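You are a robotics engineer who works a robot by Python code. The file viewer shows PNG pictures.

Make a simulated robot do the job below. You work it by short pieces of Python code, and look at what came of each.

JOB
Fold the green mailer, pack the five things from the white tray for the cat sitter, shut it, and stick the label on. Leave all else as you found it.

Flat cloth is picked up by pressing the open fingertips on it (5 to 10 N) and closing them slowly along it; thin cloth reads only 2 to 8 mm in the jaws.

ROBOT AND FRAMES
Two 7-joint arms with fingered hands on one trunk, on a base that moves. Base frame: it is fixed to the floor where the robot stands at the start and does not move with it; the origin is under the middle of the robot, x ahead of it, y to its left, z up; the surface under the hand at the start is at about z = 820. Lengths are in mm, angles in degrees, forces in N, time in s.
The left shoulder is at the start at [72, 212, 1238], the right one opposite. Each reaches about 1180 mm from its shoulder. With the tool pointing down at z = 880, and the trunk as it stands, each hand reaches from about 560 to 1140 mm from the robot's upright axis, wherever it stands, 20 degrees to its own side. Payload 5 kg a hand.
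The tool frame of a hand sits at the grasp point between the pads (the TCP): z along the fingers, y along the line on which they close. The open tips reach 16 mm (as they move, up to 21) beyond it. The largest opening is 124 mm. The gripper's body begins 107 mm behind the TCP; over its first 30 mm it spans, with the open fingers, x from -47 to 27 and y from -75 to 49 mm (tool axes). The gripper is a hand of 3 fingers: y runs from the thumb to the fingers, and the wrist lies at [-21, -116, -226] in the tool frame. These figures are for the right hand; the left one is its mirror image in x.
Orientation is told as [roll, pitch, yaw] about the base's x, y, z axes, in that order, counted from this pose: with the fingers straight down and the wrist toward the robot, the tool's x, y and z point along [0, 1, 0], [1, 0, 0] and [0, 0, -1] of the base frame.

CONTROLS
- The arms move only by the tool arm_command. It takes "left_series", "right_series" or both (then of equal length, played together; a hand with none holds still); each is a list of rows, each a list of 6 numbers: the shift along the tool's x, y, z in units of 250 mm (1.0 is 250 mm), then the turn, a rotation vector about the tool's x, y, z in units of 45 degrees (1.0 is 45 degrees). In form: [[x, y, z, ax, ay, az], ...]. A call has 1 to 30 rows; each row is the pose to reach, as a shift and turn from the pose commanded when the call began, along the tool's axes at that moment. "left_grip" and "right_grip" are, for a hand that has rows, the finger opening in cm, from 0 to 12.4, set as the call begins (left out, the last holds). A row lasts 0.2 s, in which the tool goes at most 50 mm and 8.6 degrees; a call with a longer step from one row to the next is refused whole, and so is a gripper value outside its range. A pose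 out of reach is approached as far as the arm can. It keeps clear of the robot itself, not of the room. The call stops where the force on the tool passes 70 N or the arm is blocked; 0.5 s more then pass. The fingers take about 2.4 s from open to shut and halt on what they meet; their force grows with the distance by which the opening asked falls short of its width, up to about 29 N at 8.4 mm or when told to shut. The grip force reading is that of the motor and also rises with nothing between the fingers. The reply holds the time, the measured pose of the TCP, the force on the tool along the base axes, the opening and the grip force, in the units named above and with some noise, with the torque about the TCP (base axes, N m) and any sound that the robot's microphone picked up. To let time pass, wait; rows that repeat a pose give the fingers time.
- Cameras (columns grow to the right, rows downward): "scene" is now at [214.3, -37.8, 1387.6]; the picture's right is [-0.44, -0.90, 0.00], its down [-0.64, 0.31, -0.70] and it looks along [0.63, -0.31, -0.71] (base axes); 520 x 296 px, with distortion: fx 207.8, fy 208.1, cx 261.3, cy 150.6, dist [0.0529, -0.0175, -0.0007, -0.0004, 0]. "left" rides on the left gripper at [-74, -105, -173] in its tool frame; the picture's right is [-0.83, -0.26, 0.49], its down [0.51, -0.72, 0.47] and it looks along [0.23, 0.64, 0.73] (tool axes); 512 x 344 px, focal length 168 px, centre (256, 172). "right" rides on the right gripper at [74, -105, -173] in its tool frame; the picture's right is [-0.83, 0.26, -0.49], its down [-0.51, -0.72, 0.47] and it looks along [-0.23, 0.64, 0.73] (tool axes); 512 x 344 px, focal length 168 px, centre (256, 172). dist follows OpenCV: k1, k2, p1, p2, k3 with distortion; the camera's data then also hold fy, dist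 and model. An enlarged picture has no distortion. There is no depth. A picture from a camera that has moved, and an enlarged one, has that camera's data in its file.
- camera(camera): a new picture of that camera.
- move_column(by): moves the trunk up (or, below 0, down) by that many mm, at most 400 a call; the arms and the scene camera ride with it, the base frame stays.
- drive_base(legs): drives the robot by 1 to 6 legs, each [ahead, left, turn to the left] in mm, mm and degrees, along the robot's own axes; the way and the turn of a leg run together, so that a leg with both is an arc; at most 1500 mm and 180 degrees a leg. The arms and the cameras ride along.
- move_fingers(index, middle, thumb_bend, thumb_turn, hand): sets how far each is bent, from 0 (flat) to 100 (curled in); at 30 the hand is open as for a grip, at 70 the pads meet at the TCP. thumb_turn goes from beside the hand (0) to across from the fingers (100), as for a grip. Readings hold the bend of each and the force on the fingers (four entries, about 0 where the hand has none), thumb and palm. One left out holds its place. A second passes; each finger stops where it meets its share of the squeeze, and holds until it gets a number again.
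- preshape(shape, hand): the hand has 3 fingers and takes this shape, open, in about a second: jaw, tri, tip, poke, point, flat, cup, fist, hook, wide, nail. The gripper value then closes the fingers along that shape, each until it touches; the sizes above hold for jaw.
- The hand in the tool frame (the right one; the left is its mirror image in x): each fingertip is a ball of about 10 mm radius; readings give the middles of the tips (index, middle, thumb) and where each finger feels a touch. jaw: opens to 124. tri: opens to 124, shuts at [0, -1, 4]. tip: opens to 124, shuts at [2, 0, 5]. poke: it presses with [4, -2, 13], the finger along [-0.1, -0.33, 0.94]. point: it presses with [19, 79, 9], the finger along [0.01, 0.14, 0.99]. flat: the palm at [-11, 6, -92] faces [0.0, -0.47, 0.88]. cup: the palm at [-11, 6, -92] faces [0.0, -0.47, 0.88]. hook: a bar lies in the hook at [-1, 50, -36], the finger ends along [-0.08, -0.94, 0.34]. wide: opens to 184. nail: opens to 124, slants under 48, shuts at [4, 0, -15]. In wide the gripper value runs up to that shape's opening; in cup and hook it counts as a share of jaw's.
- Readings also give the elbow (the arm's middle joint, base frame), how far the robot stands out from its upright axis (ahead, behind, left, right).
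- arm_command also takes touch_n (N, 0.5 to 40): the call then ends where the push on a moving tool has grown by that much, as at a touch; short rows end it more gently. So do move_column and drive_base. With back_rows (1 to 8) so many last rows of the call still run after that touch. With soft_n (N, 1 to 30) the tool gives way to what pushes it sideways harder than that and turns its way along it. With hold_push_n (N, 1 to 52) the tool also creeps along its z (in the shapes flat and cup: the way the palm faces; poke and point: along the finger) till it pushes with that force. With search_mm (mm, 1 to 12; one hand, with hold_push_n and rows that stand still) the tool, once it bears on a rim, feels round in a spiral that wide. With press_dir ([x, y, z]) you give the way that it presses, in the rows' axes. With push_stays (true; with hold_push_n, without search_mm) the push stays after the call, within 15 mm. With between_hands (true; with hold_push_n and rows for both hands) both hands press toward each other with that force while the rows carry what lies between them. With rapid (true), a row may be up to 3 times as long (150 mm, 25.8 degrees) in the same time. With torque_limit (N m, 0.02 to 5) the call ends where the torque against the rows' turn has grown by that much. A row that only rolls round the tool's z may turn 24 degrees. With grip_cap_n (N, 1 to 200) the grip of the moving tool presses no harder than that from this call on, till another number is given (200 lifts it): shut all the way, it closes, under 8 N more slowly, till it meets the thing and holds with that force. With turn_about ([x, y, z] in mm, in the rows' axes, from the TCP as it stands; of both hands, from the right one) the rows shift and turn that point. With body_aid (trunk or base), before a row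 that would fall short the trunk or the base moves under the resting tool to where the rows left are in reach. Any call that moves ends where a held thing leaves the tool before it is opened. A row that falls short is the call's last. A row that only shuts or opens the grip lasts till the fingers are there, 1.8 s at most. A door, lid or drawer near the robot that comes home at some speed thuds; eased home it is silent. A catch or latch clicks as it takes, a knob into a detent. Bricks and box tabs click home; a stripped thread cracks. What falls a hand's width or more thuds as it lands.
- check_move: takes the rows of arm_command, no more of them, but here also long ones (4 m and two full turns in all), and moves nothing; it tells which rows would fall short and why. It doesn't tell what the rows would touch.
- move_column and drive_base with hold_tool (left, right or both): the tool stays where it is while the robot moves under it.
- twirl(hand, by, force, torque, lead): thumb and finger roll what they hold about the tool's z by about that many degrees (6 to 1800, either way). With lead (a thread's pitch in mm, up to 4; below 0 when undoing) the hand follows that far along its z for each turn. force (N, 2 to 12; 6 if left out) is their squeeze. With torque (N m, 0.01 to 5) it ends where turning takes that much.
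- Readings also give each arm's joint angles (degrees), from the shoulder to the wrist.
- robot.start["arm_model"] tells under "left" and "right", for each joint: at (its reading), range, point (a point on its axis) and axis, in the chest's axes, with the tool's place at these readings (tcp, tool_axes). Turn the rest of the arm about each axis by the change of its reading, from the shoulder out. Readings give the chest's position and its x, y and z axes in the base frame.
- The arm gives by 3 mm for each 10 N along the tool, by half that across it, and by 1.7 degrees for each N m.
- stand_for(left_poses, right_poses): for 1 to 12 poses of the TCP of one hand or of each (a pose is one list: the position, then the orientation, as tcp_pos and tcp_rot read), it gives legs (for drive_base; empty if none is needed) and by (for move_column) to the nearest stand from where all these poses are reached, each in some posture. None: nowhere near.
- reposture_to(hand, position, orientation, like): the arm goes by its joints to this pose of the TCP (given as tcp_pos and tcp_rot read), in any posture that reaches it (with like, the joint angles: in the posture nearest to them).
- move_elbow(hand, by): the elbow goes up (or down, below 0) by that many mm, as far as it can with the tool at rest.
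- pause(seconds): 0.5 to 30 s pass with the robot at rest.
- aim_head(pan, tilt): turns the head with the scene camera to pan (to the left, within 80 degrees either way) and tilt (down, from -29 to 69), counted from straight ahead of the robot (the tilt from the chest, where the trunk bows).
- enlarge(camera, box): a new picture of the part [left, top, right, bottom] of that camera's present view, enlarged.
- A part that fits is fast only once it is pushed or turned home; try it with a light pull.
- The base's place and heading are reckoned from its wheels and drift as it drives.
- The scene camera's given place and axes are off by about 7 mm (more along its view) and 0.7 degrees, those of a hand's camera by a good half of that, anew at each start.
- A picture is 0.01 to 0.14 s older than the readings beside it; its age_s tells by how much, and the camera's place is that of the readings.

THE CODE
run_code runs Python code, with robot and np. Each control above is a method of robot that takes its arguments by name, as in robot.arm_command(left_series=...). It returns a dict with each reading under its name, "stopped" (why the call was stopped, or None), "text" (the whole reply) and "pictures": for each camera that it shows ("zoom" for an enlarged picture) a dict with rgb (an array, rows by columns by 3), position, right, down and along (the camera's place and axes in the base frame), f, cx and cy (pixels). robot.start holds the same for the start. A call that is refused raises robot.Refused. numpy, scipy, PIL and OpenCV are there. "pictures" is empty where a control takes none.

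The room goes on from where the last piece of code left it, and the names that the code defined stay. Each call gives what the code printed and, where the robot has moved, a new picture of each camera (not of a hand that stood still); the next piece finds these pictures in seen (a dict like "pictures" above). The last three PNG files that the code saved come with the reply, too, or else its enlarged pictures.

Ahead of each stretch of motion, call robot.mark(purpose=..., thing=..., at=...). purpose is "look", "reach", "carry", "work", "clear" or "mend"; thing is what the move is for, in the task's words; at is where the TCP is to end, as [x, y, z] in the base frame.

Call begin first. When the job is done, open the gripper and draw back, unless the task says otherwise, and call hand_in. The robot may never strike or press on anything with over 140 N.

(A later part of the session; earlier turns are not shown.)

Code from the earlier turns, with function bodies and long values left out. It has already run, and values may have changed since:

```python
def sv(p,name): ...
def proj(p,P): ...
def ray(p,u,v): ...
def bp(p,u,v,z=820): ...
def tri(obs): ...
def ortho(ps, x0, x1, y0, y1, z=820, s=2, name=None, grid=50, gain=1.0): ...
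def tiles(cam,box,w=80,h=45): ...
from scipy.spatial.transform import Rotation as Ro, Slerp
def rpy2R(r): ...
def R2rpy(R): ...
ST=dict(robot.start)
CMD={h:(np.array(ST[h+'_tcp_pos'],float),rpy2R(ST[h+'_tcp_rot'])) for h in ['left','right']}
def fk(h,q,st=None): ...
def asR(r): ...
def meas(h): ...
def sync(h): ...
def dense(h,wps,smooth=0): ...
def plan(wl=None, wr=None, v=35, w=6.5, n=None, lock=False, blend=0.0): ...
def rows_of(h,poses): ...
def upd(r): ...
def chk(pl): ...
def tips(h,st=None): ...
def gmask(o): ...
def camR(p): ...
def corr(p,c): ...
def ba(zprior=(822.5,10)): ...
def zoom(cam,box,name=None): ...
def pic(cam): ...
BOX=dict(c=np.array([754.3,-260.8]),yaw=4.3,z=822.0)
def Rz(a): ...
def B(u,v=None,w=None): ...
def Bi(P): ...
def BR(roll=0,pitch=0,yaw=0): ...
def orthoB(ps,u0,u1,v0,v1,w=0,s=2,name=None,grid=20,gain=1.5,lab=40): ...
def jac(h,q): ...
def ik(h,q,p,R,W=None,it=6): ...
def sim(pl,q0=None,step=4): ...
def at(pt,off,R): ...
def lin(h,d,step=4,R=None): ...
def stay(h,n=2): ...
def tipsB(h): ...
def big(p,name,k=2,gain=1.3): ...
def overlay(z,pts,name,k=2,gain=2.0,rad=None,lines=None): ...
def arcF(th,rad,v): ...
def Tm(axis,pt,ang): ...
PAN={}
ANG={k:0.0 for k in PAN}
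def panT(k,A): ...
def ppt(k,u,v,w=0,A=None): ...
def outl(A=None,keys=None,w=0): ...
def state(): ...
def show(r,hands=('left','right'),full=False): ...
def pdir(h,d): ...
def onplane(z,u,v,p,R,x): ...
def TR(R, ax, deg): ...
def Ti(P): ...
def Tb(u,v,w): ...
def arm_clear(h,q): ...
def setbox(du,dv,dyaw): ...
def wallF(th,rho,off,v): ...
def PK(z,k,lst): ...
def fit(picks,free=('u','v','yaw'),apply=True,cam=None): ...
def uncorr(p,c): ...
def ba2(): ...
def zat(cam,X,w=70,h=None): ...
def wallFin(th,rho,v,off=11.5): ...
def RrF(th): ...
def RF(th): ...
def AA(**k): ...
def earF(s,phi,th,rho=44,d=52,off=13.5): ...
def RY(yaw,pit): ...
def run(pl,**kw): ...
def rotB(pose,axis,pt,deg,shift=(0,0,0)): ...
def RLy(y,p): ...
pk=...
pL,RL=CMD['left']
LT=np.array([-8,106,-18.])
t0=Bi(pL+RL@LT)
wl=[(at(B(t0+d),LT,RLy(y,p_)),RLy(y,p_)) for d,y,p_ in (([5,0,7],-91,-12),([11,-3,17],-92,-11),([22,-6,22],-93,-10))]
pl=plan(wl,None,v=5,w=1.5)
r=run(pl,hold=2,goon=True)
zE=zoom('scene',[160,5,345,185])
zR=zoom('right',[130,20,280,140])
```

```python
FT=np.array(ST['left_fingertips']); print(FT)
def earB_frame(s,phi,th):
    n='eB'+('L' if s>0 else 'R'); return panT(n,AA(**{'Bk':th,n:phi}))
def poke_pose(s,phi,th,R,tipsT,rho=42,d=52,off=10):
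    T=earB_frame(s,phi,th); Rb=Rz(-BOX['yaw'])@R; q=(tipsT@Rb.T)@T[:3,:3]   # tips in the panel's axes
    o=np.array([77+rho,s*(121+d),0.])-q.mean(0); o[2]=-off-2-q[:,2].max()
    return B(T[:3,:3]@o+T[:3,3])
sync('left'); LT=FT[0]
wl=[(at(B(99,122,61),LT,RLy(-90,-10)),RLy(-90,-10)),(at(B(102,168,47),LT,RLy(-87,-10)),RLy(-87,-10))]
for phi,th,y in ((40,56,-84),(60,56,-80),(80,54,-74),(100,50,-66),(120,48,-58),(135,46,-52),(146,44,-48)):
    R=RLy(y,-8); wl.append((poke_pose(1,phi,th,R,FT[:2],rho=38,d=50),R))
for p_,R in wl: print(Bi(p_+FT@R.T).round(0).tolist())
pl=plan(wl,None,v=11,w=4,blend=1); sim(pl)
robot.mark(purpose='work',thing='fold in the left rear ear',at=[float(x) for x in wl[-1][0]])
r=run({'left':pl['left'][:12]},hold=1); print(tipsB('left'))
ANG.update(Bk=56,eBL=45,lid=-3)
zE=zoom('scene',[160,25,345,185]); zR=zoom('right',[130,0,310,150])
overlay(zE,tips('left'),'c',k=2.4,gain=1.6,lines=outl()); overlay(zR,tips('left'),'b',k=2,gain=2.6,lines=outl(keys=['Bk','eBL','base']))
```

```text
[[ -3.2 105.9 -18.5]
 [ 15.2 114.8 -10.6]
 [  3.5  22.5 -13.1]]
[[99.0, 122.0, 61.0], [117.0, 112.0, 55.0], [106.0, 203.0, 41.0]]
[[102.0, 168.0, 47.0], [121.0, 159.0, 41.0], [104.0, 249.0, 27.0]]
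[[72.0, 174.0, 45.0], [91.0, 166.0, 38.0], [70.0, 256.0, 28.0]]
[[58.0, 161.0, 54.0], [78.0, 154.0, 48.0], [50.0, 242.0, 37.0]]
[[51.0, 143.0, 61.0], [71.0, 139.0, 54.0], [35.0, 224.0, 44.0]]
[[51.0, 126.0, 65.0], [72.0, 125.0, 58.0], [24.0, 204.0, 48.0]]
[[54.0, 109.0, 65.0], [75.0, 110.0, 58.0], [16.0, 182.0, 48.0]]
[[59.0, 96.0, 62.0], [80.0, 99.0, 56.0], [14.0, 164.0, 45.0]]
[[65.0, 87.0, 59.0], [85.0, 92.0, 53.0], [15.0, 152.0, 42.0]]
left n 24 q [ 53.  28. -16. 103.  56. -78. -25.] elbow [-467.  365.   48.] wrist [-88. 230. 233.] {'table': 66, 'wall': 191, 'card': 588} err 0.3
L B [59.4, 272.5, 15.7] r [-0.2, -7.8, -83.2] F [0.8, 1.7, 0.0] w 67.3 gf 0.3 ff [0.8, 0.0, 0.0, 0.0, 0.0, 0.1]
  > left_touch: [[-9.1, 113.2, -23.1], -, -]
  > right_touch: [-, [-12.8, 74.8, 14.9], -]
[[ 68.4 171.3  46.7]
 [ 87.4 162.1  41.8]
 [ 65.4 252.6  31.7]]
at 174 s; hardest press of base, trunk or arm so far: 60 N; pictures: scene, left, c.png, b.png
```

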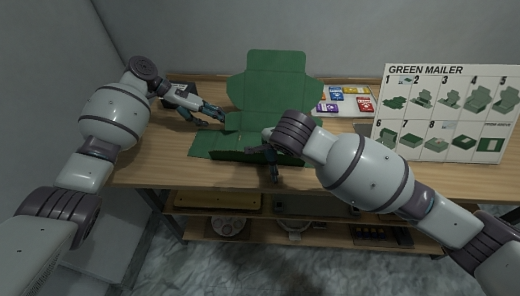

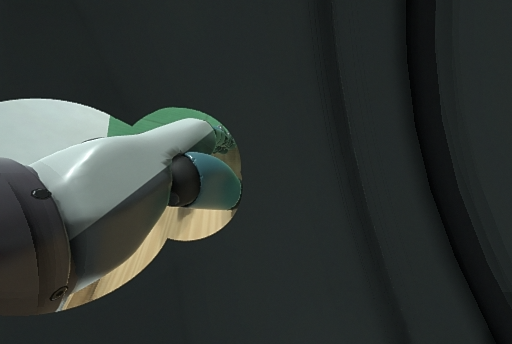

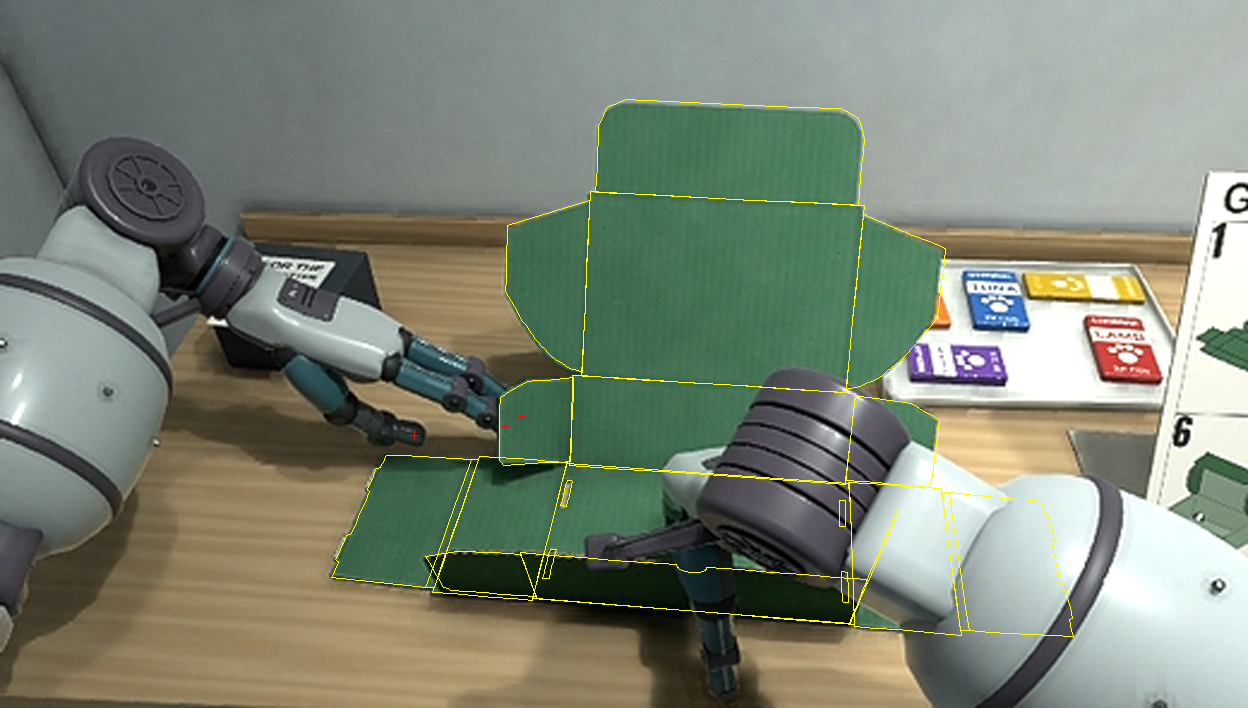

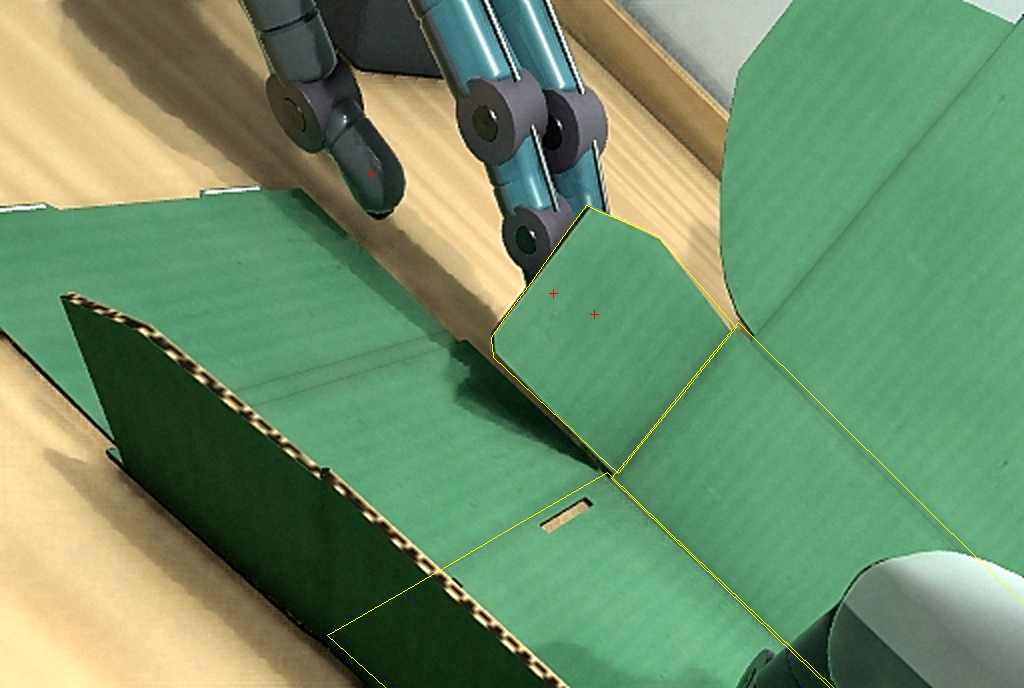

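```python
import inspect
state()
print(ANG, BOX)
for p in pl['left'][10:]:
    print(np.round(Bi(p[0]),1))
```

```text
left B [ 59.4 272.5  15.7] rot [ -0.2  -7.8 -83.2] F [0.8, 1.7, 0.0] T [-0.02, 0.02, 0.03] ff [0.8, 0.0, 0.0, 0.0, 0.0, 0.1] tips [[-3.1, 104.9, -16.9], [14.8, 115.5, -10.6], [3.5, 22.5, -13.1]] q [70.4, 28.8, -18.3, 68.4, 79.0, -95.1, -72.8]
right B [-80.7  -8.5  17.1] rot [-0.2  0.9 14.5] F [-9.2, -4.3, 28.6] T [0.17, -1.98, -0.18] ff [0.1, 28.4, 0.0, 0.0, 0.0, 0.1] tips [[8.0, 70.6, 4.3], [-13.7, 71.7, 4.2], [0.8, -71.9, 1.9]] q [70.4, 31.4, -58.6, 118.0, 25.9, -88.1, 53.3]
{'base': 0.0, 'F': np.float64(74.77922403154092), 'Bk': 56, 'lid': -3, 'tuck': 0.0, 'eFL': 0, 'eBL': 45, 'oL': 0.0, 'sL': 0.0, 'iL': 0.0, 'fL': 0.0, 'eFR': np.float64(69.26531819264949), 'eBR': 0.0, 'oR': 0.0, 'sR': 0.0, 'iR': 0.0, 'fR': 0.0} {'c': array([ 739.48130245, -322.76505721]), 'yaw': np.float64(1.3415634783522048), 'z': 822.0}
[ 69.4 273.7  12.2]
[ 59.7 271.6  14.5]
[ 50.9 266.7  17.9]
[ 42.7 260.4  21.4]
[ 35.2 253.   24.2]
[ 28.4 244.8  26.7]
[ 22.1 236.1  28.8]
[ 16.4 226.8  30.3]
[ 11.4 217.2  31.3]
[  6.9 207.2  31.6]
[  3.1 196.9  31.3]
[  0.5 186.4  30.2]
[ -0.9 175.7  28.4]
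[ -1.3 165.   26.1]
at 174 s; hardest press of base, trunk or arm so far: 60 N; pictures: none, as the robot has not moved
```

```python
ps=pic('scene'); big(ps,'a',2)
z=zoom('scene',[160,25,345,185]); overlay(z,[],'b',2.4,1.3,lines=outl())
pL=pic('left'); big(pL,'c',2)
print(PAN)
```

```text
{'base': (None, None, None, [(-77, -124), (-77, 124), (77, 124), (77, -124)]), 'F': ('base', (0, 1, 0), (-77, 0, -1.0), [(-77, 121), (-155.5, 121), (np.float64(-155.5), np.float64(10.8)), (np.float64(-150.1), np.float64(9.353074360871938)), (np.float64(-146.14692563912806), np.float64(5.400000000000001)), (np.float64(-144.7), np.float64(6.613092715395707e-16)), (np.float64(-146.14692563912806), np.float64(-5.399999999999998)), (np.float64(-150.1), np.float64(-9.353074360871936)), (np.float64(-155.5), np.float64(-10.8)), (-155.5, -121), (-77, -121)]), 'Bk': ('base', (0, -1, 0), (77, 0, -1.0), [(77, 121), (155.5, 121), (155.5, -121), (77, -121)]), 'lid': ('Bk', (0, -1, 0), (155.5, 0, -1.0), [(155.5, 113), (306, 113), (306, -113), (155.5, -113)]), 'tuck': ('lid', (0, -1, 0), (306, 0, -1.0), [(306, 108), (357, 108), (372, 102), (378.5, 87), (378.5, -87), (372, -102), (357, -108), (306, -108)]), 'eFL': ('F', (1, 0, 0), (0, 121, -1.0), [(-79.5, 121), (-79.5, 189), (-84, 193.5), (-137.5, 193.5), (-150, 168), (-153.5, 121)]), 'eBL': ('Bk', (1, 0, 0), (0, 121, -1.0), [(80.5, 121), (80.5, 189), (85, 193.5), (137.5, 193.5), (150, 168), (153.5, 121)]), 'oL': ('base', (1, 0, 0), (0, 124, -1.0), [(-79, 124), (-79, 203), (79, 203), (79, 124)]), 'sL': ('oL', (1, 0, 0), (0, 203, -1.0), [(-74.5, 203), (-74.5, 209.5), (74.5, 209.5), (74.5, 203)]), 'iL': ('sL', (1, 0, 0), (0, 209.5, -1.0), [(-74.5, 209.5), (-72, 286.5), (-56, 286.5), (-54, 289.5), (-27, 289.5), (-25, 286.5), (25, 286.5), (27, 289.5),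 (54, 289.5), (56, 286.5), (72, 286.5), (74.5, 209.5)]), 'fL': ('lid', (1, 0, 0), (0, 113, -1.0), [(158.5, 113), (161, 124), (170, 140), (184, 155), (202, 169), (222, 182), (276, 182), (299, 113)]), 'eFR': ('F', (-1, 0, 0), (0, -121, -1.0), [(-79.5, -121), (-79.5, -189), (-84, -193.5), (-137.5, -193.5), (-150, -168), (-153.5, -121)]), 'eBR': ('Bk', (-1, 0, 0), (0, -121, -1.0), [(80.5, -121), (80.5, -189), (85, -193.5), (137.5, -193.5), (150, -168), (153.5, -121)]), 'oR': ('base', (-1, 0, 0), (0, -124, -1.0), [(-79, -124), (-79, -203), (79, -203), (79, -124)]), 'sR': ('oR', (-1, 0, 0), (0, -203, -1.0), [(-74.5, -203), (-74.5, -209.5), (74.5, -209.5), (74.5, -203)]), 'iR': ('sR', (-1, 0, 0), (0, -209.5, -1.0), [(-74.5, -209.5), (-72, -286.5), (-56, -286.5), (-54, -289.5), (-27, -289.5), (-25, -286.5), (25, -286.5), (27, -289.5), (54, -289.5), (56, -286.5), (72, -286.5), (74.5, -209.5)]), 'fR': ('lid', (-1, 0, 0), (0, -113, -1.0), [(158.5, -113), (161, -124), (170, -140), (184, -155), (202, -169), (222, -182), (276, -182), (299, -113)])}
at 174 s; hardest press of base, trunk or arm so far: 60 N; pictures: a.png, b.png, c.png
```

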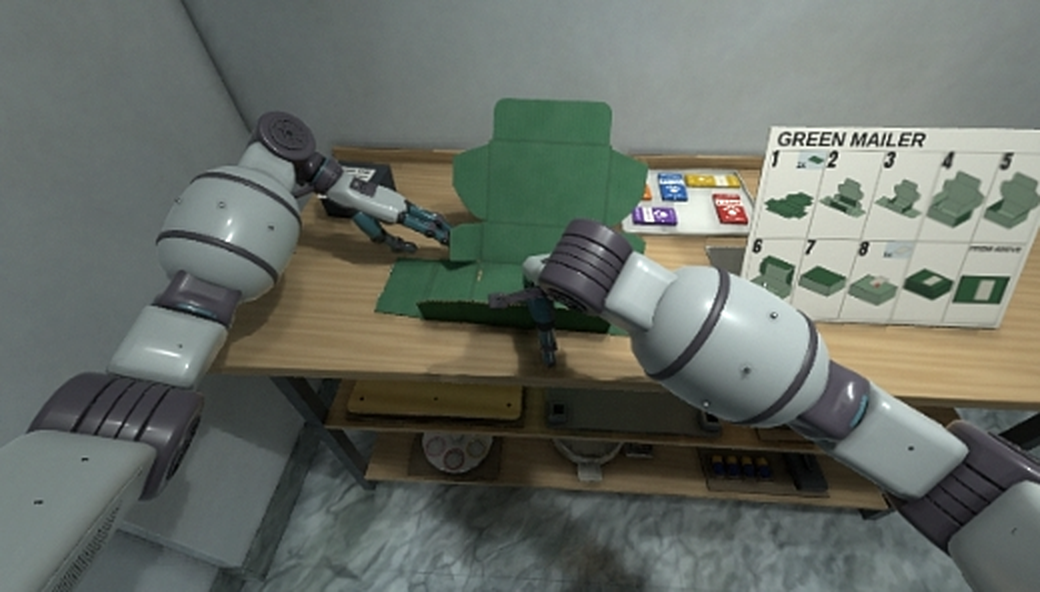

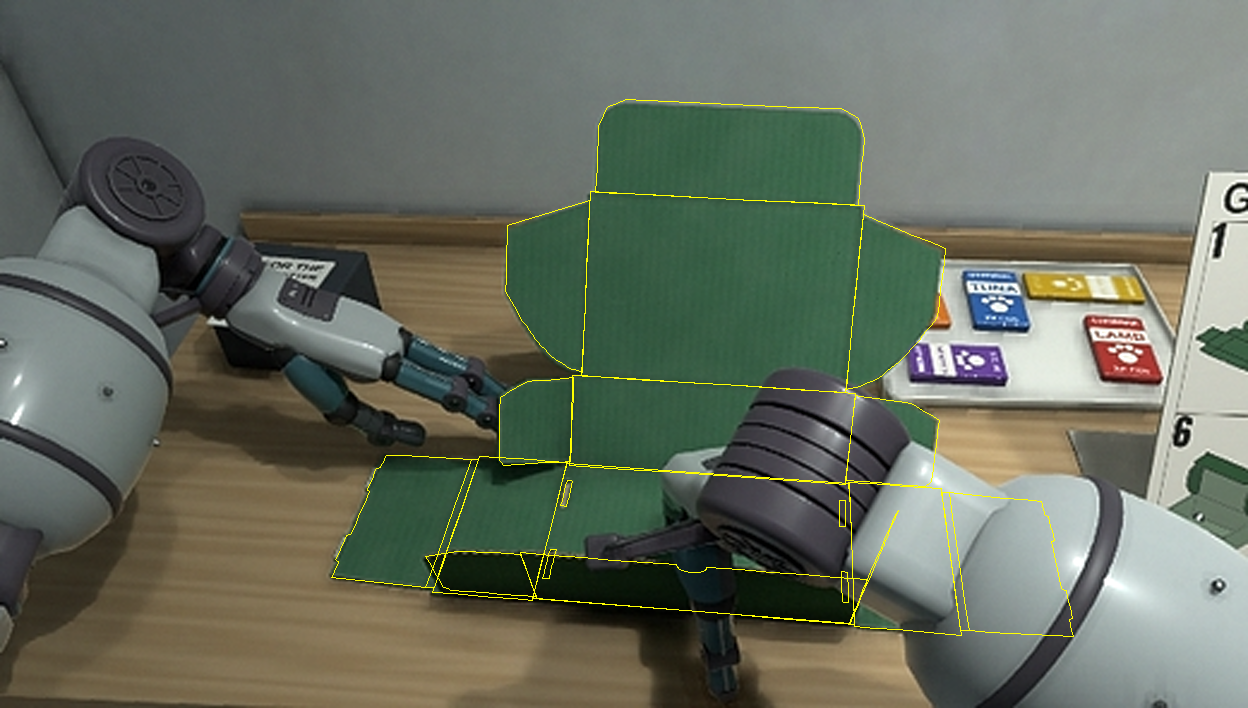

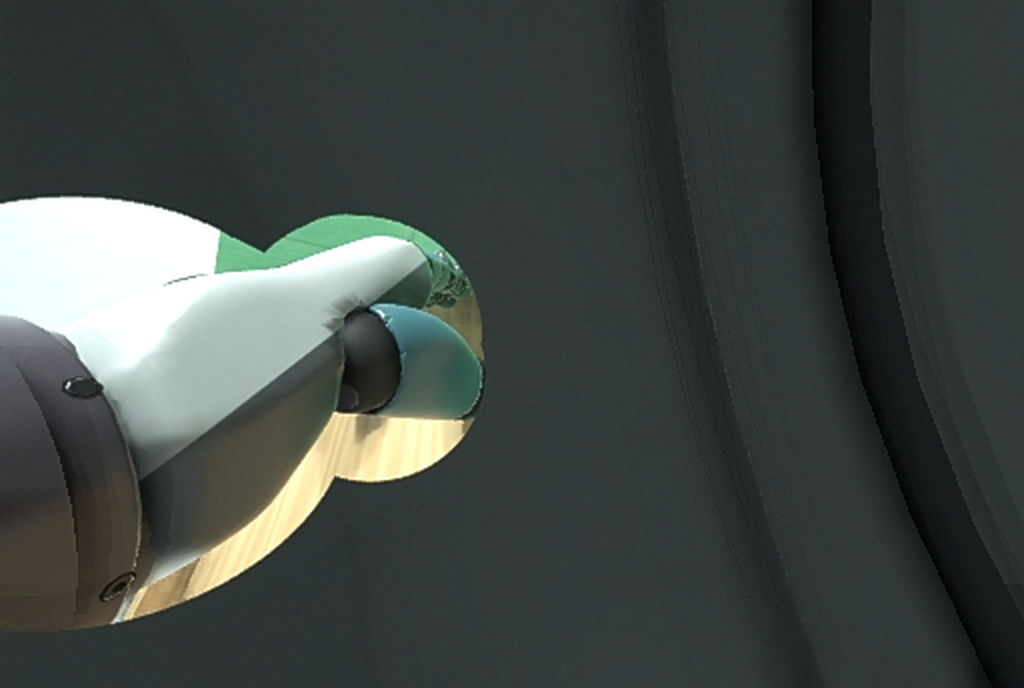

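```python
plE=pl
robot.mark(purpose='work',thing='fold in the left rear ear',at=[float(x) for x in plE['left'][-1][0]])
r=run({'left':plE['left'][12:]},hold=0)
state(); print(tipsB('left'))
z=zoom('scene',[160,25,345,185]); overlay(z,[],'b',2.4,1.3,lines=outl(AA(eBL=140)))
```

```text
L B [-1.3, 166.1, 24.8] r [0.1, -8.1, -47.8] F [-0.2, 0.6, 0.5] w 67.6 gf 0.3 ff [0.1, 0.6, 0.0, 0.1, 0.0, 0.0]
  > left_touch: [-, [5.5, 130.9, -12.0], -]
  > right_touch: [-, [-12.1, 75.8, 16.0], -]
left B [ -1.3 166.1  24.8] rot [  0.1  -8.1 -47.8] F [-0.2, 0.6, 0.5] T [-0.01, 0.0, 0.0] ff [0.1, 0.6, 0.0, 0.1, 0.0, 0.0] tips [[-4.5, 105.4, -17.1], [11.7, 121.5, -17.0], [3.5, 22.5, -13.1]] q [53.0, 28.3, -16.0, 102.7, 56.7, -77.1, -25.0]
right B [-80.7  -8.4  17. ] rot [-0.2  0.7 14.5] F [-8.2, -4.2, 30.1] T [0.22, -2.05, -0.18] ff [0.0, 29.0, 0.0, 0.0, 0.0, 0.0] tips [[8.0, 70.6, 4.3], [-13.7, 71.7, 4.2], [0.8, -71.9, 1.9]] q [70.4, 31.4, -58.6, 118.1, 25.6, -88.1, 53.4]
[[ 63.8  87.5  56.6]
 [ 86.5  86.6  58.8]
 [ 15.  153.3  40.9]]
at 177 s; hardest press of base, trunk or arm so far: 60 N; pictures: scene, left, b.png
```

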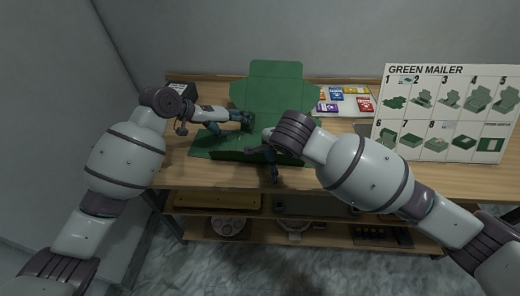

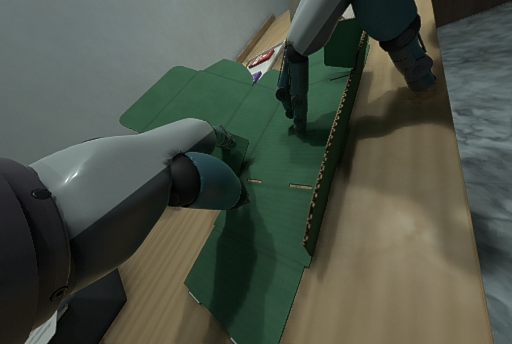

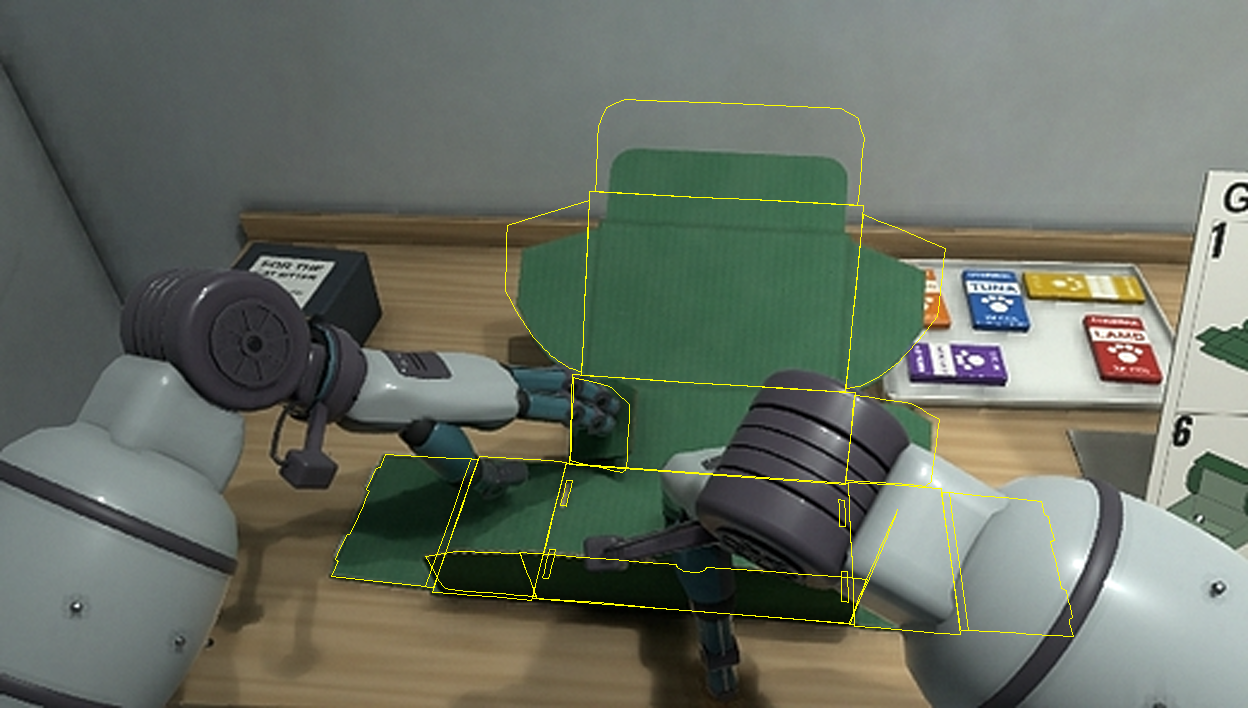

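```python
x=fit(PK(z,2.4,[(520,250,'fL',276,182),(924,268,'fR',276,-182),(608,224,'lid',306,113),(850,233,'lid',306,-113)]),free=('Bk','lid'),apply=True)
z2=zoom('scene',[215,105,275,145]); overlay(z2,[],'a',2,2.2,lines=outl(AA(eBL=130),keys=['eBL','Bk','base']))
z3=zoom('left',[160,90,320,230]); overlay(z3,[],'c',2,2.5,lines=outl(AA(eBL=130),keys=['eBL','Bk','base']))
overlay(z,[],'b',2.4,1.3,lines=outl(AA(eBL=130)))
```

```text
fit {'Bk': np.float64(36.5), 'lid': np.float64(-4.4)} res mm [5.1, 4.0, 4.8, 2.5] 
box in table frame [-20.  -61.7   0. ] -2.96
at 177 s; hardest press of base, trunk or arm so far: 60 N; pictures: a.png, c.png, b.png
```

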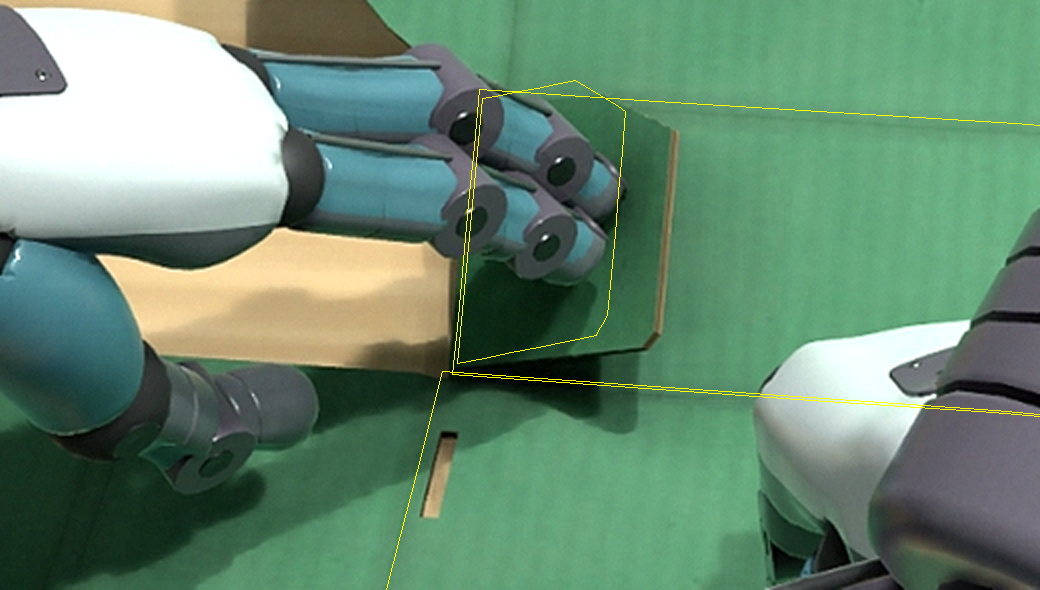

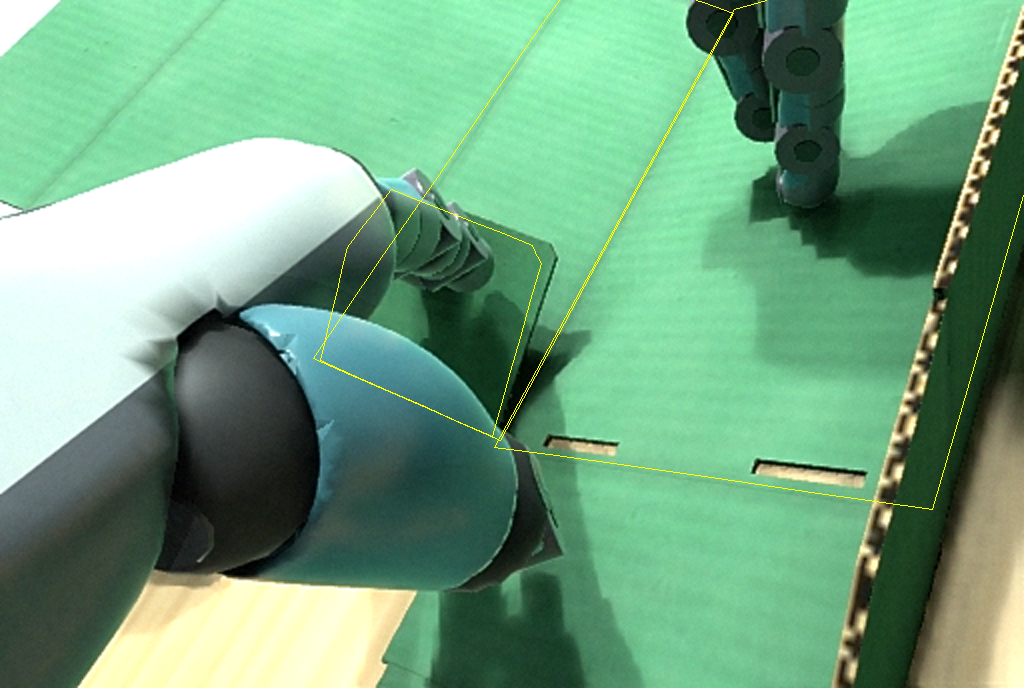

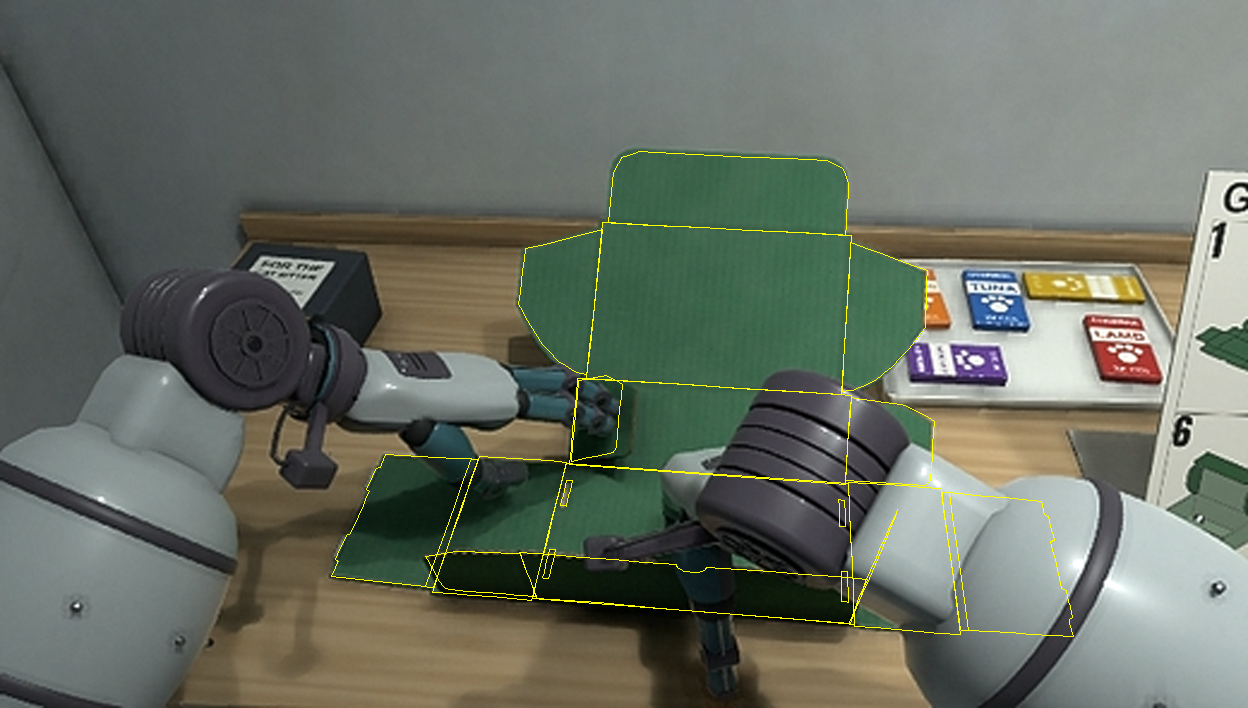

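```python
p0,R0=CMD['left']
wl=[(B(-2,165,60),RLy(-50,-8)),(B(10,160,92),RLy(-62,-5)),(B(48,146,118),RLy(-90,0))]
pl=plan(wl,None,v=22,w=6,blend=1); sim(pl)
robot.mark(purpose='reach',thing='left rear ear',at=[float(x) for x in wl[-1][0]])
r=run(pl,goon=True)
r=robot.preshape(shape='jaw',hand='left'); upd(r); state()
z=zoom('scene',[160,25,345,185]); overlay(z,[],'b',2.4,1.3,lines=outl(AA(eBL=70,Bk=45)))
```

```text
left n 16 q [  96.   22.  -54.   54.  103. -115. -103.] elbow [-256.  305.  275.] wrist [160. 161. 325.] {'table': 67, 'wall': 204, 'card': 499} err 0.0
!! off left 2.0 47.0
L B [47.4, 145.0, 116.4] r [0.1, -8.4, -136.3] F [-0.6, 0.5, -0.9] w 67.6 gf 0.1 ff [0.0, 0.0, 0.0, 0.1, 0.0, 0.0]
  > right_touch: [-, [-11.9, 74.9, 14.9], -]
left B [ 46.9 145.  116.8] rot [   0.2   -8.3 -136.4] F [0.9, 0.4, 0.7] T [0.05, -0.01, 0.0] ff [0.1, 0.0, 0.0, 0.1, 0.0, 0.0] tips [[-8.8, 73.1, 2.7], [15.3, 72.5, 4.5], [1.0, -66.3, 3.7]] q [97.3, 23.3, -57.8, 54.3, 105.3, -113.1, -103.0]
right B [-80.5  -8.4  16.8] rot [-0.2  0.7 14.5] F [-7.8, -3.2, 28.8] T [0.15, -2.07, -0.18] ff [0.0, 28.9, 0.0, 0.0, 0.1, 0.0] tips [[8.0, 70.6, 4.3], [-13.7, 71.7, 4.2], [0.8, -71.9, 1.9]] q [70.4, 31.4, -58.6, 118.1, 25.7, -88.1, 53.3]
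at 181 s; hardest press of base, trunk or arm so far: 60 N; pictures: scene, left, b.png
```

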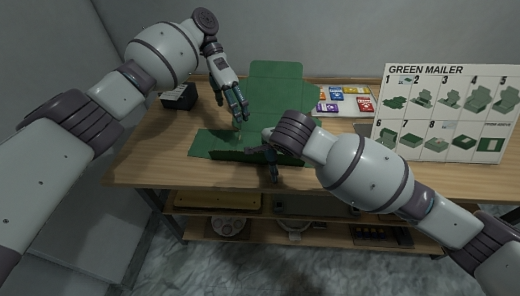

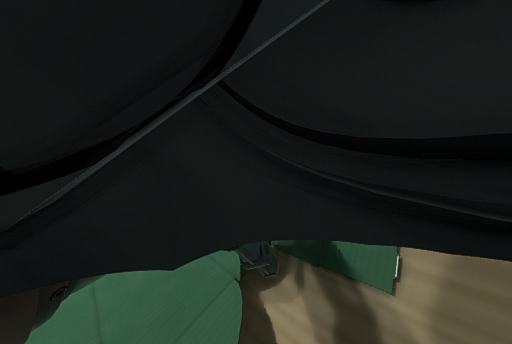

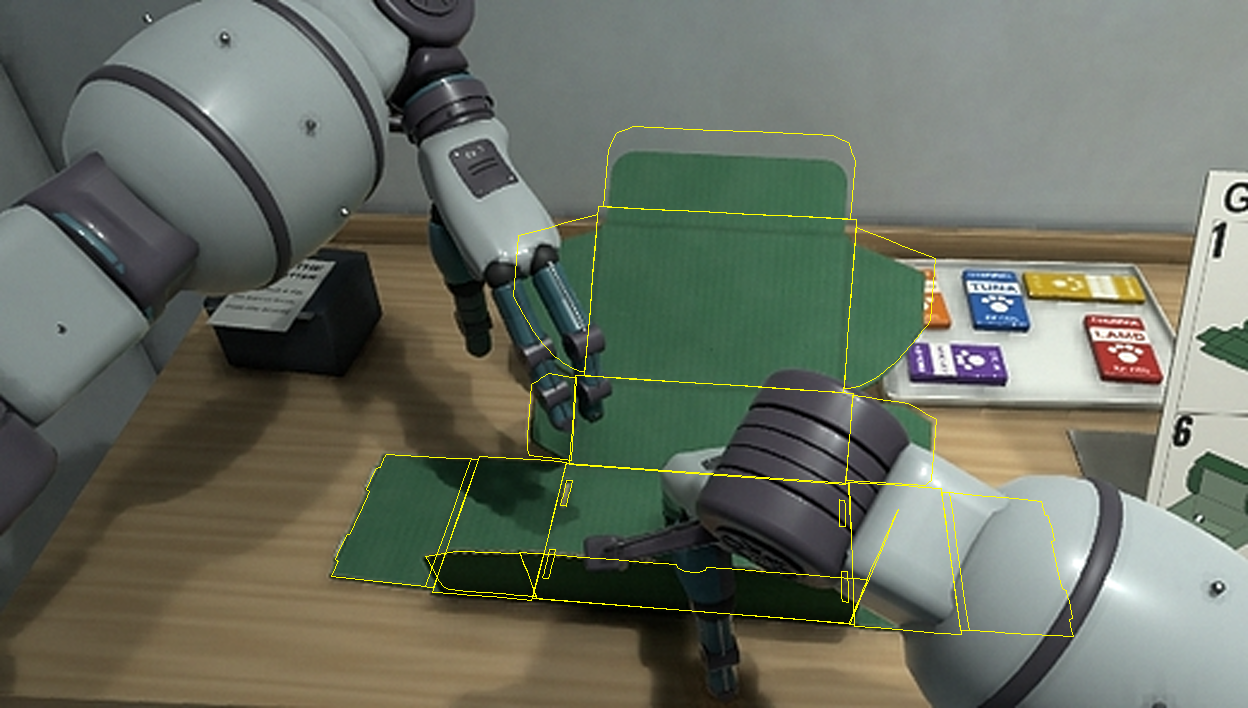

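```python
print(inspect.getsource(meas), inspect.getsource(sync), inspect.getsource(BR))
R0=np.array([[0,1,0],[1,0,0],[0,0,-1.]]).T
sync('left')
print(np.round(CMD['left'][1],2)); print(np.round(RLy(-136.4,-8.3),2)); print(np.round(CMD['right'][1],2)); print(np.round(meas('right')[1],2))
print(tipsB('left'),tipsB('right'))
x_=fit(PK(z,2.4,[(924,272,'fR',276,-182),(610,226,'lid',306,113),(849,236,'lid',306,-113)]),free=('Bk',),apply=True)
z2=zoom('scene',[215,100,285,145]); overlay(z2,[],'a',2,2.2,lines=outl(AA(eBL=72),keys=['eBL','Bk','base']))
pR=pic('right'); overlay(pR,[],'c',2,1.5,lines=outl(AA(eBL=72),keys=['eBL','Bk','base']))
```

```text
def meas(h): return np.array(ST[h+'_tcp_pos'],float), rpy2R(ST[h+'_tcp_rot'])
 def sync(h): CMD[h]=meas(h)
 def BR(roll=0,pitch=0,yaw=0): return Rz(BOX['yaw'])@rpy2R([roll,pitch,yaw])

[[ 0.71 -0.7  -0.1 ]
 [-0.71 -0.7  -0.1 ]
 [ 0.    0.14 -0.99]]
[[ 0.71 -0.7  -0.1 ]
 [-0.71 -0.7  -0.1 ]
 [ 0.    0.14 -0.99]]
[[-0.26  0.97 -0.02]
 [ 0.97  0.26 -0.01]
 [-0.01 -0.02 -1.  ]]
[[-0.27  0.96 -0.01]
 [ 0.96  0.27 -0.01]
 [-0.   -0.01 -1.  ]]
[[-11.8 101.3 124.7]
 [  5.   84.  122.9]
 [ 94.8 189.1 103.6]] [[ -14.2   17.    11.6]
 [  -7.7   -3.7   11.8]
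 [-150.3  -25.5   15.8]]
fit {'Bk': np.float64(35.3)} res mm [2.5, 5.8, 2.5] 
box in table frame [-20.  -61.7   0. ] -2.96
at 181 s; hardest press of base, trunk or arm so far: 60 N; pictures: a.png, c.png
```

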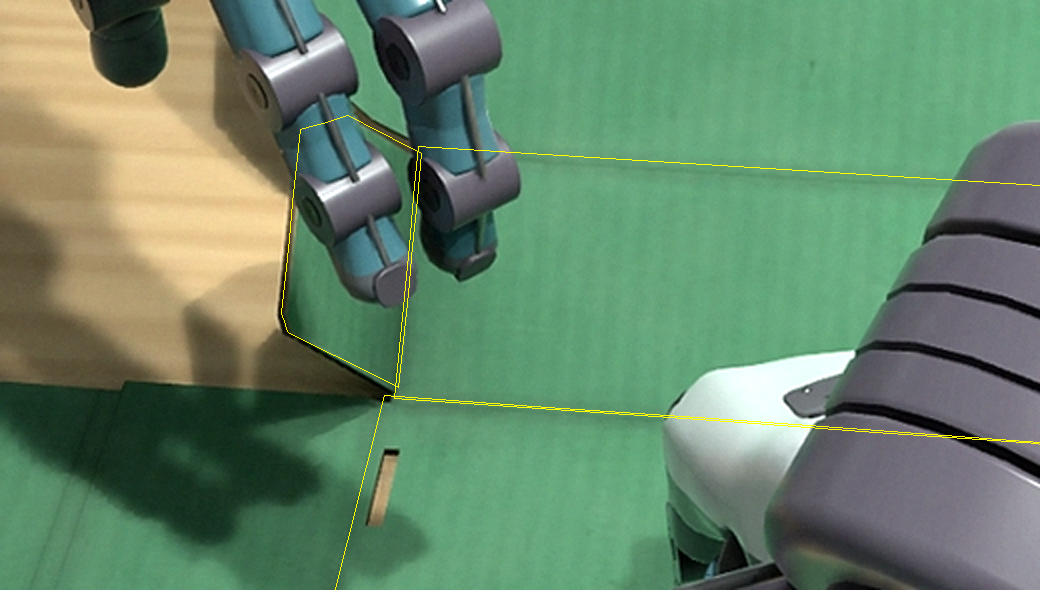

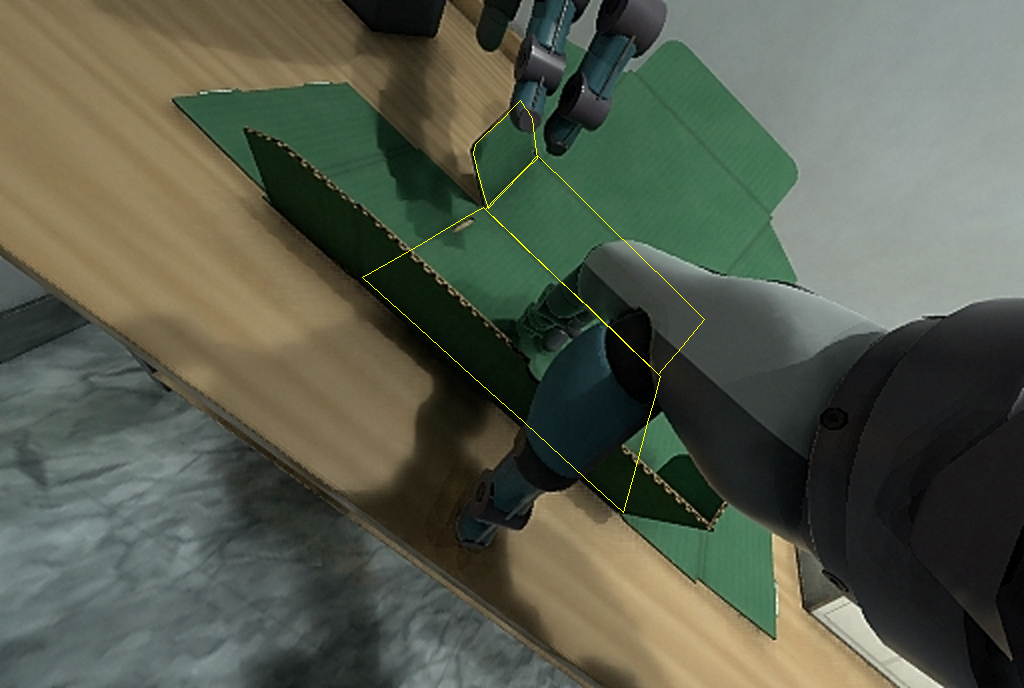

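```python
ANG['eBL']=72; ANG['Bk']=35.5; ANG['lid']=-4
def ear_pose(th,phi,rho=45,d=47,t=40,pit=0,s=1):
    T=earB_frame(s,phi,th); X,Y,Zn=T[:3,0],T[:3,1]*s,T[:3,2]
    zt=-(X*np.cos(np.radians(t))+Y*np.sin(np.radians(t))); yt=Zn; xt=np.cross(yt,zt)
    R_=TR(Rz(BOX['yaw'])@np.stack([xt,yt,zt],1),'x',pit)
    G=B(T[:3,:3]@np.array([77+rho,s*(121+d),-1.25])+T[:3,3])
    return at(G,[0,0,4.5],R_),R_
def rpyB(R_):
    return Ro.from_matrix(Rz(-BOX['yaw'])@R_@R0.T).as_euler('xyz',degrees=True).round(1)
for th,phi in [(35.5,76),(55,90),(75,105),(92,118)]:
    P_,R_=ear_pose(th,phi); print(th,phi,Bi(P_).round(0),rpyB(R_))
g0=ear_pose(35.5,76)
pre=(g0[0]-g0[1][:,2]*38,g0[1])
plA=plan([pre,g0],None,v=20,w=6,blend=1); q_=sim(plA)
pB=[ear_pose(th,phi) for th,phi in zip(np.linspace(35.5,92,8),np.linspace(76,118,8))]
q_=sim({'left':pB},q0=q_)
pC=[(pB[-1][0]+Rz(BOX['yaw'])@np.array([-10,85,0.])*k,pB[-1][1]) for k in (0.3,0.6,1)]
sim({'left':pC},q0=q_)
print(robot.start['arm_model']['left'].keys() if hasattr(robot.start['arm_model']['left'],'keys') else '')
print(robot.start['arm_model']['left'])
```

```text
35.5 76 [ 88. 133.  66.] [-13.7 -11.4 -98.2]
55 90 [ 64. 121.  67.] [  5.   0. -90.]
75 105 [ 43. 108.  58.] [ 25.5   3.8 -75.5]
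92 118 [31. 98. 46.] [ 41.8  -0.9 -62. ]
left n 9 q [ 95.  21. -55.  43. 107. -99. -78.] elbow [-256.  294.  262.] wrist [178. 205. 254.] {'table': 164, 'wall': 271, 'card': 507} err 0.2
left n 8 q [ 75.  43. -62. 113.  26. -56. -10.] elbow [-398.  453.  180.] wrist [-156.   85.  226.] {'table': 121, 'wall': 120, 'card': 470} err 0.2
left n 3 q [ 74.  52. -61. 114.  31. -49. -13.] elbow [-444.  511.  213.] wrist [-161.  171.  226.] {'table': 127, 'wall': 66, 'card': 494} err 0.0
dict_keys(['at', 'range', 'point', 'axis', 'slides', 'tcp', 'tool_axes'])
{'at': [69.63, 6.71, -23.15, 113.12, 9.12, -115.15, 26.57], 'range': [[-66.0, 170.0], [-23.0, 147.0], [-147.0, 147.0], [2.0, 144.0], [-164.0, 164.0], [-115.0, 115.0], [-172.0, 172.0]], 'point': [[20.0, 127.9, 0.0], [20.0, 211.7, 0.0], [153.6, 228.5, -49.6], [478.4, 253.6, -135.0], [509.8, 194.7, -5.3], [500.3, 73.1, 269.0], [549.9, 73.1, 245.2]], 'axis': [[0.0, -1.0, 0.0], [0.348, 0.0, 0.9375], [-0.9311, -0.1168, 0.3457], [-0.0362, -0.9132, -0.406], [0.0316, 0.405, -0.9138], [-0.194, -0.8944, -0.4031], [-0.901, -0.0001, 0.4338]], 'slides': [False, False, False, False, False, False, False], 'tcp': [706.6, 51.8, 121.7], 'tool_axes': [[-0.0001, 1.0, 0.0], [0.8887, 0.0, 0.4585], [0.4585, 0.0001, -0.8887]]}
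at 181 s; hardest press of base, trunk or arm so far: 60 N; pictures: none, as the robot has not moved
```

```python
robot.mark(purpose='reach',thing='left rear ear',at=[float(x) for x in g0[0]])
r=run(plA,left_grip=5.5,touch_n=None) if False else run(plA,left_grip=5.5)
state()
z2=zoom('scene',[205,80,295,145]); overlay(z2,[],'a',2,2.0,lines=outl(keys=['eBL','Bk','base']))
```

```text
L B [90.7, 133.1, 68.5] r [-13.4, -11.1, -98.3] F [-0.4, -0.4, 0.1] w 54.9 gf 0.1 ff [0.0, 0.0, 0.0, 0.0, 0.1, 0.0]
  > right_touch: [-, [-11.8, 74.3, 15.3], -]
left B [ 90.7 133.1  68.5] rot [-13.4 -11.1 -98.3] F [-0.4, -0.4, 0.1] T [0.0, 0.02, -0.02] ff [0.0, 0.0, 0.0, 0.0, 0.1, 0.0] tips [[-9.3, 36.9, 4.2], [15.0, 37.3, 5.0], [-0.1, -39.1, 2.6]] q [96.2, 21.6, -59.4, 42.9, 110.0, -97.2, -78.3]
right B [-80.4  -8.1  16.8] rot [-0.2  0.8 14.5] F [-7.2, -3.1, 28.8] T [0.21, -2.05, -0.16] ff [0.1, 28.6, 0.1, 0.0, 0.0, 0.0] tips [[8.0, 70.6, 4.3], [-16.1, 71.9, 5.3], [0.8, -71.9, 1.9]] q [70.4, 31.4, -58.6, 118.0, 25.7, -88.0, 53.3]
at 184 s; hardest press of base, trunk or arm so far: 60 N; pictures: scene, left, a.png
```

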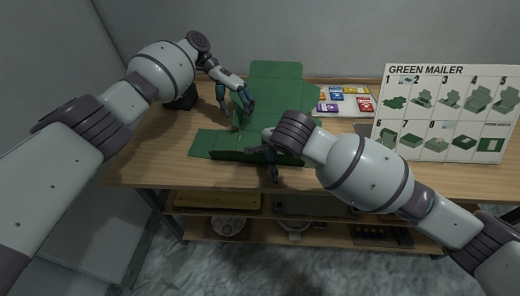

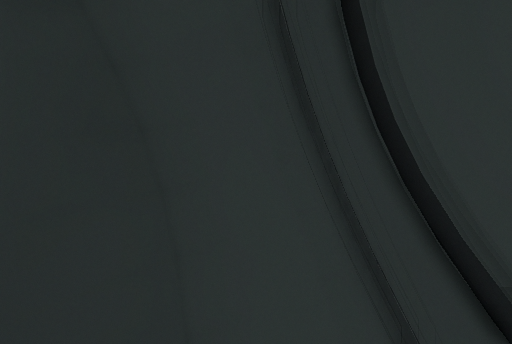

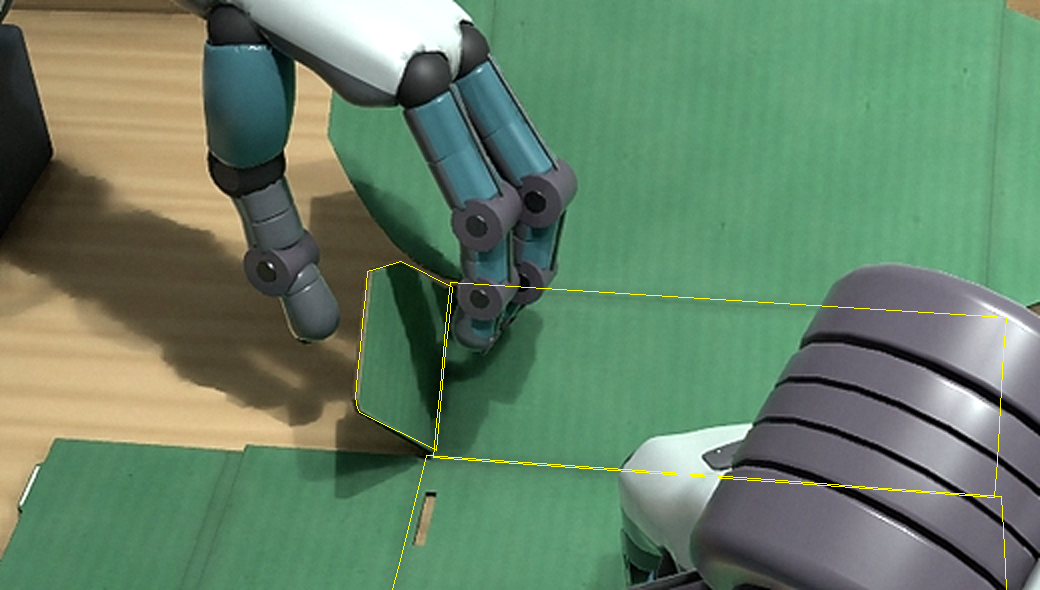

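```python
r=run({'left':[g0]*3},left_grip=0,grip_cap_n=24)
print(r['text'][:600])
print(tipsB('left'))
Tinv=np.linalg.inv(earB_frame(1,76,35.5))
print([np.round((Tinv@np.r_[t,1])[:3]-[77,121,0],1) for t in tipsB('left')])
```

```text
L B [87.4, 135.1, 65.8] r [-13.5, -11.6, -98.3] F [-0.2, 0.5, -0.2] w 32.8 gf 0.1 ff [0.0, 0.0, 0.0, 0.0, 0.0, 0.0]
  > right_touch: [-, [-12.7, 74.7, 15.3], -]
time_s: 184.8
left_tcp_pos: [823.7, -185.7, 887.8]
left_tcp_rot: [-13.5, -11.6, -97.0]
left_wrist_force: [-0.2, 0.5, -0.2]
left_mean force: [-0.34, 0.23, -0.3]
left_ft_torque: [0.02, 0.0, -0.02]
left_grip_width: 32.8
left_grip_force: 0.1
left_shape: jaw
left_bend: [61.0, 61.0, 58.0, 100.0]
left_finger forces: [0.0, 0.0, 0.0, 0.0, 0.0, 0.0]
left_fingertips: [[-8.4, 23.2, 5.0], [16.2, 23.6, 4.8], [0.1, -28.4, 4.5]]
left_joint angles: [95.7, 21.9, -59.1, 43.4, 110.3, -97.2, -78.3]
left_elbow: [480.6, 20.6, 1090.8]
right_tcp_pos: [659.3, -333.2, 838.5]
right_tcp_rot: [-0.2, 0.9, 15.8]
right_wrist_
[[ 74.8 113.3  67.6]
 [ 98.3 108.4  62.3]
 [ 90.4 161.8  55.8]]
[array([38. , 53.6, 20.3]), array([54.1, 35. , 20.7]), array([ 43.9,  47.2, -31.3])]
at 185 s; hardest press of base, trunk or arm so far: 60 N; pictures: scene, left
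```

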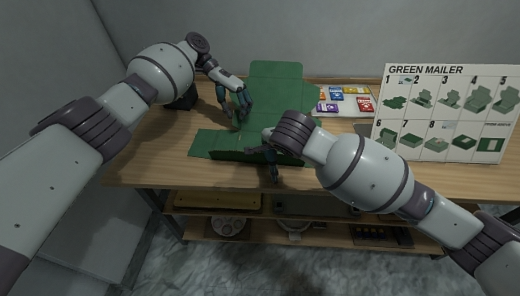

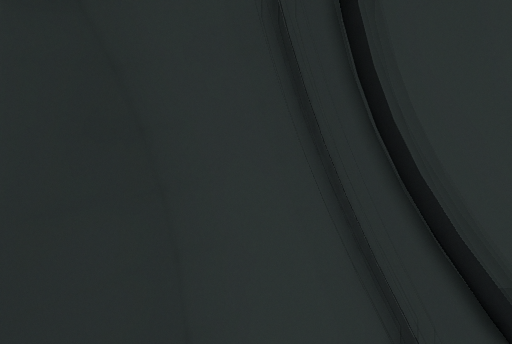

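```python
r=robot.camera(camera='scene'); print([k for k in r.keys()][:12]); print(r['text'][:500])
z2=zoom('scene',[205,80,295,145]); overlay(z2,[],'a',2,2.0,lines=outl(keys=['eBL','Bk','base']))
```

```text
['stopped', 'text', 'taken', 'pictures']
taken
at 186 s; hardest press of base, trunk or arm so far: 60 N; pictures: a.png
```

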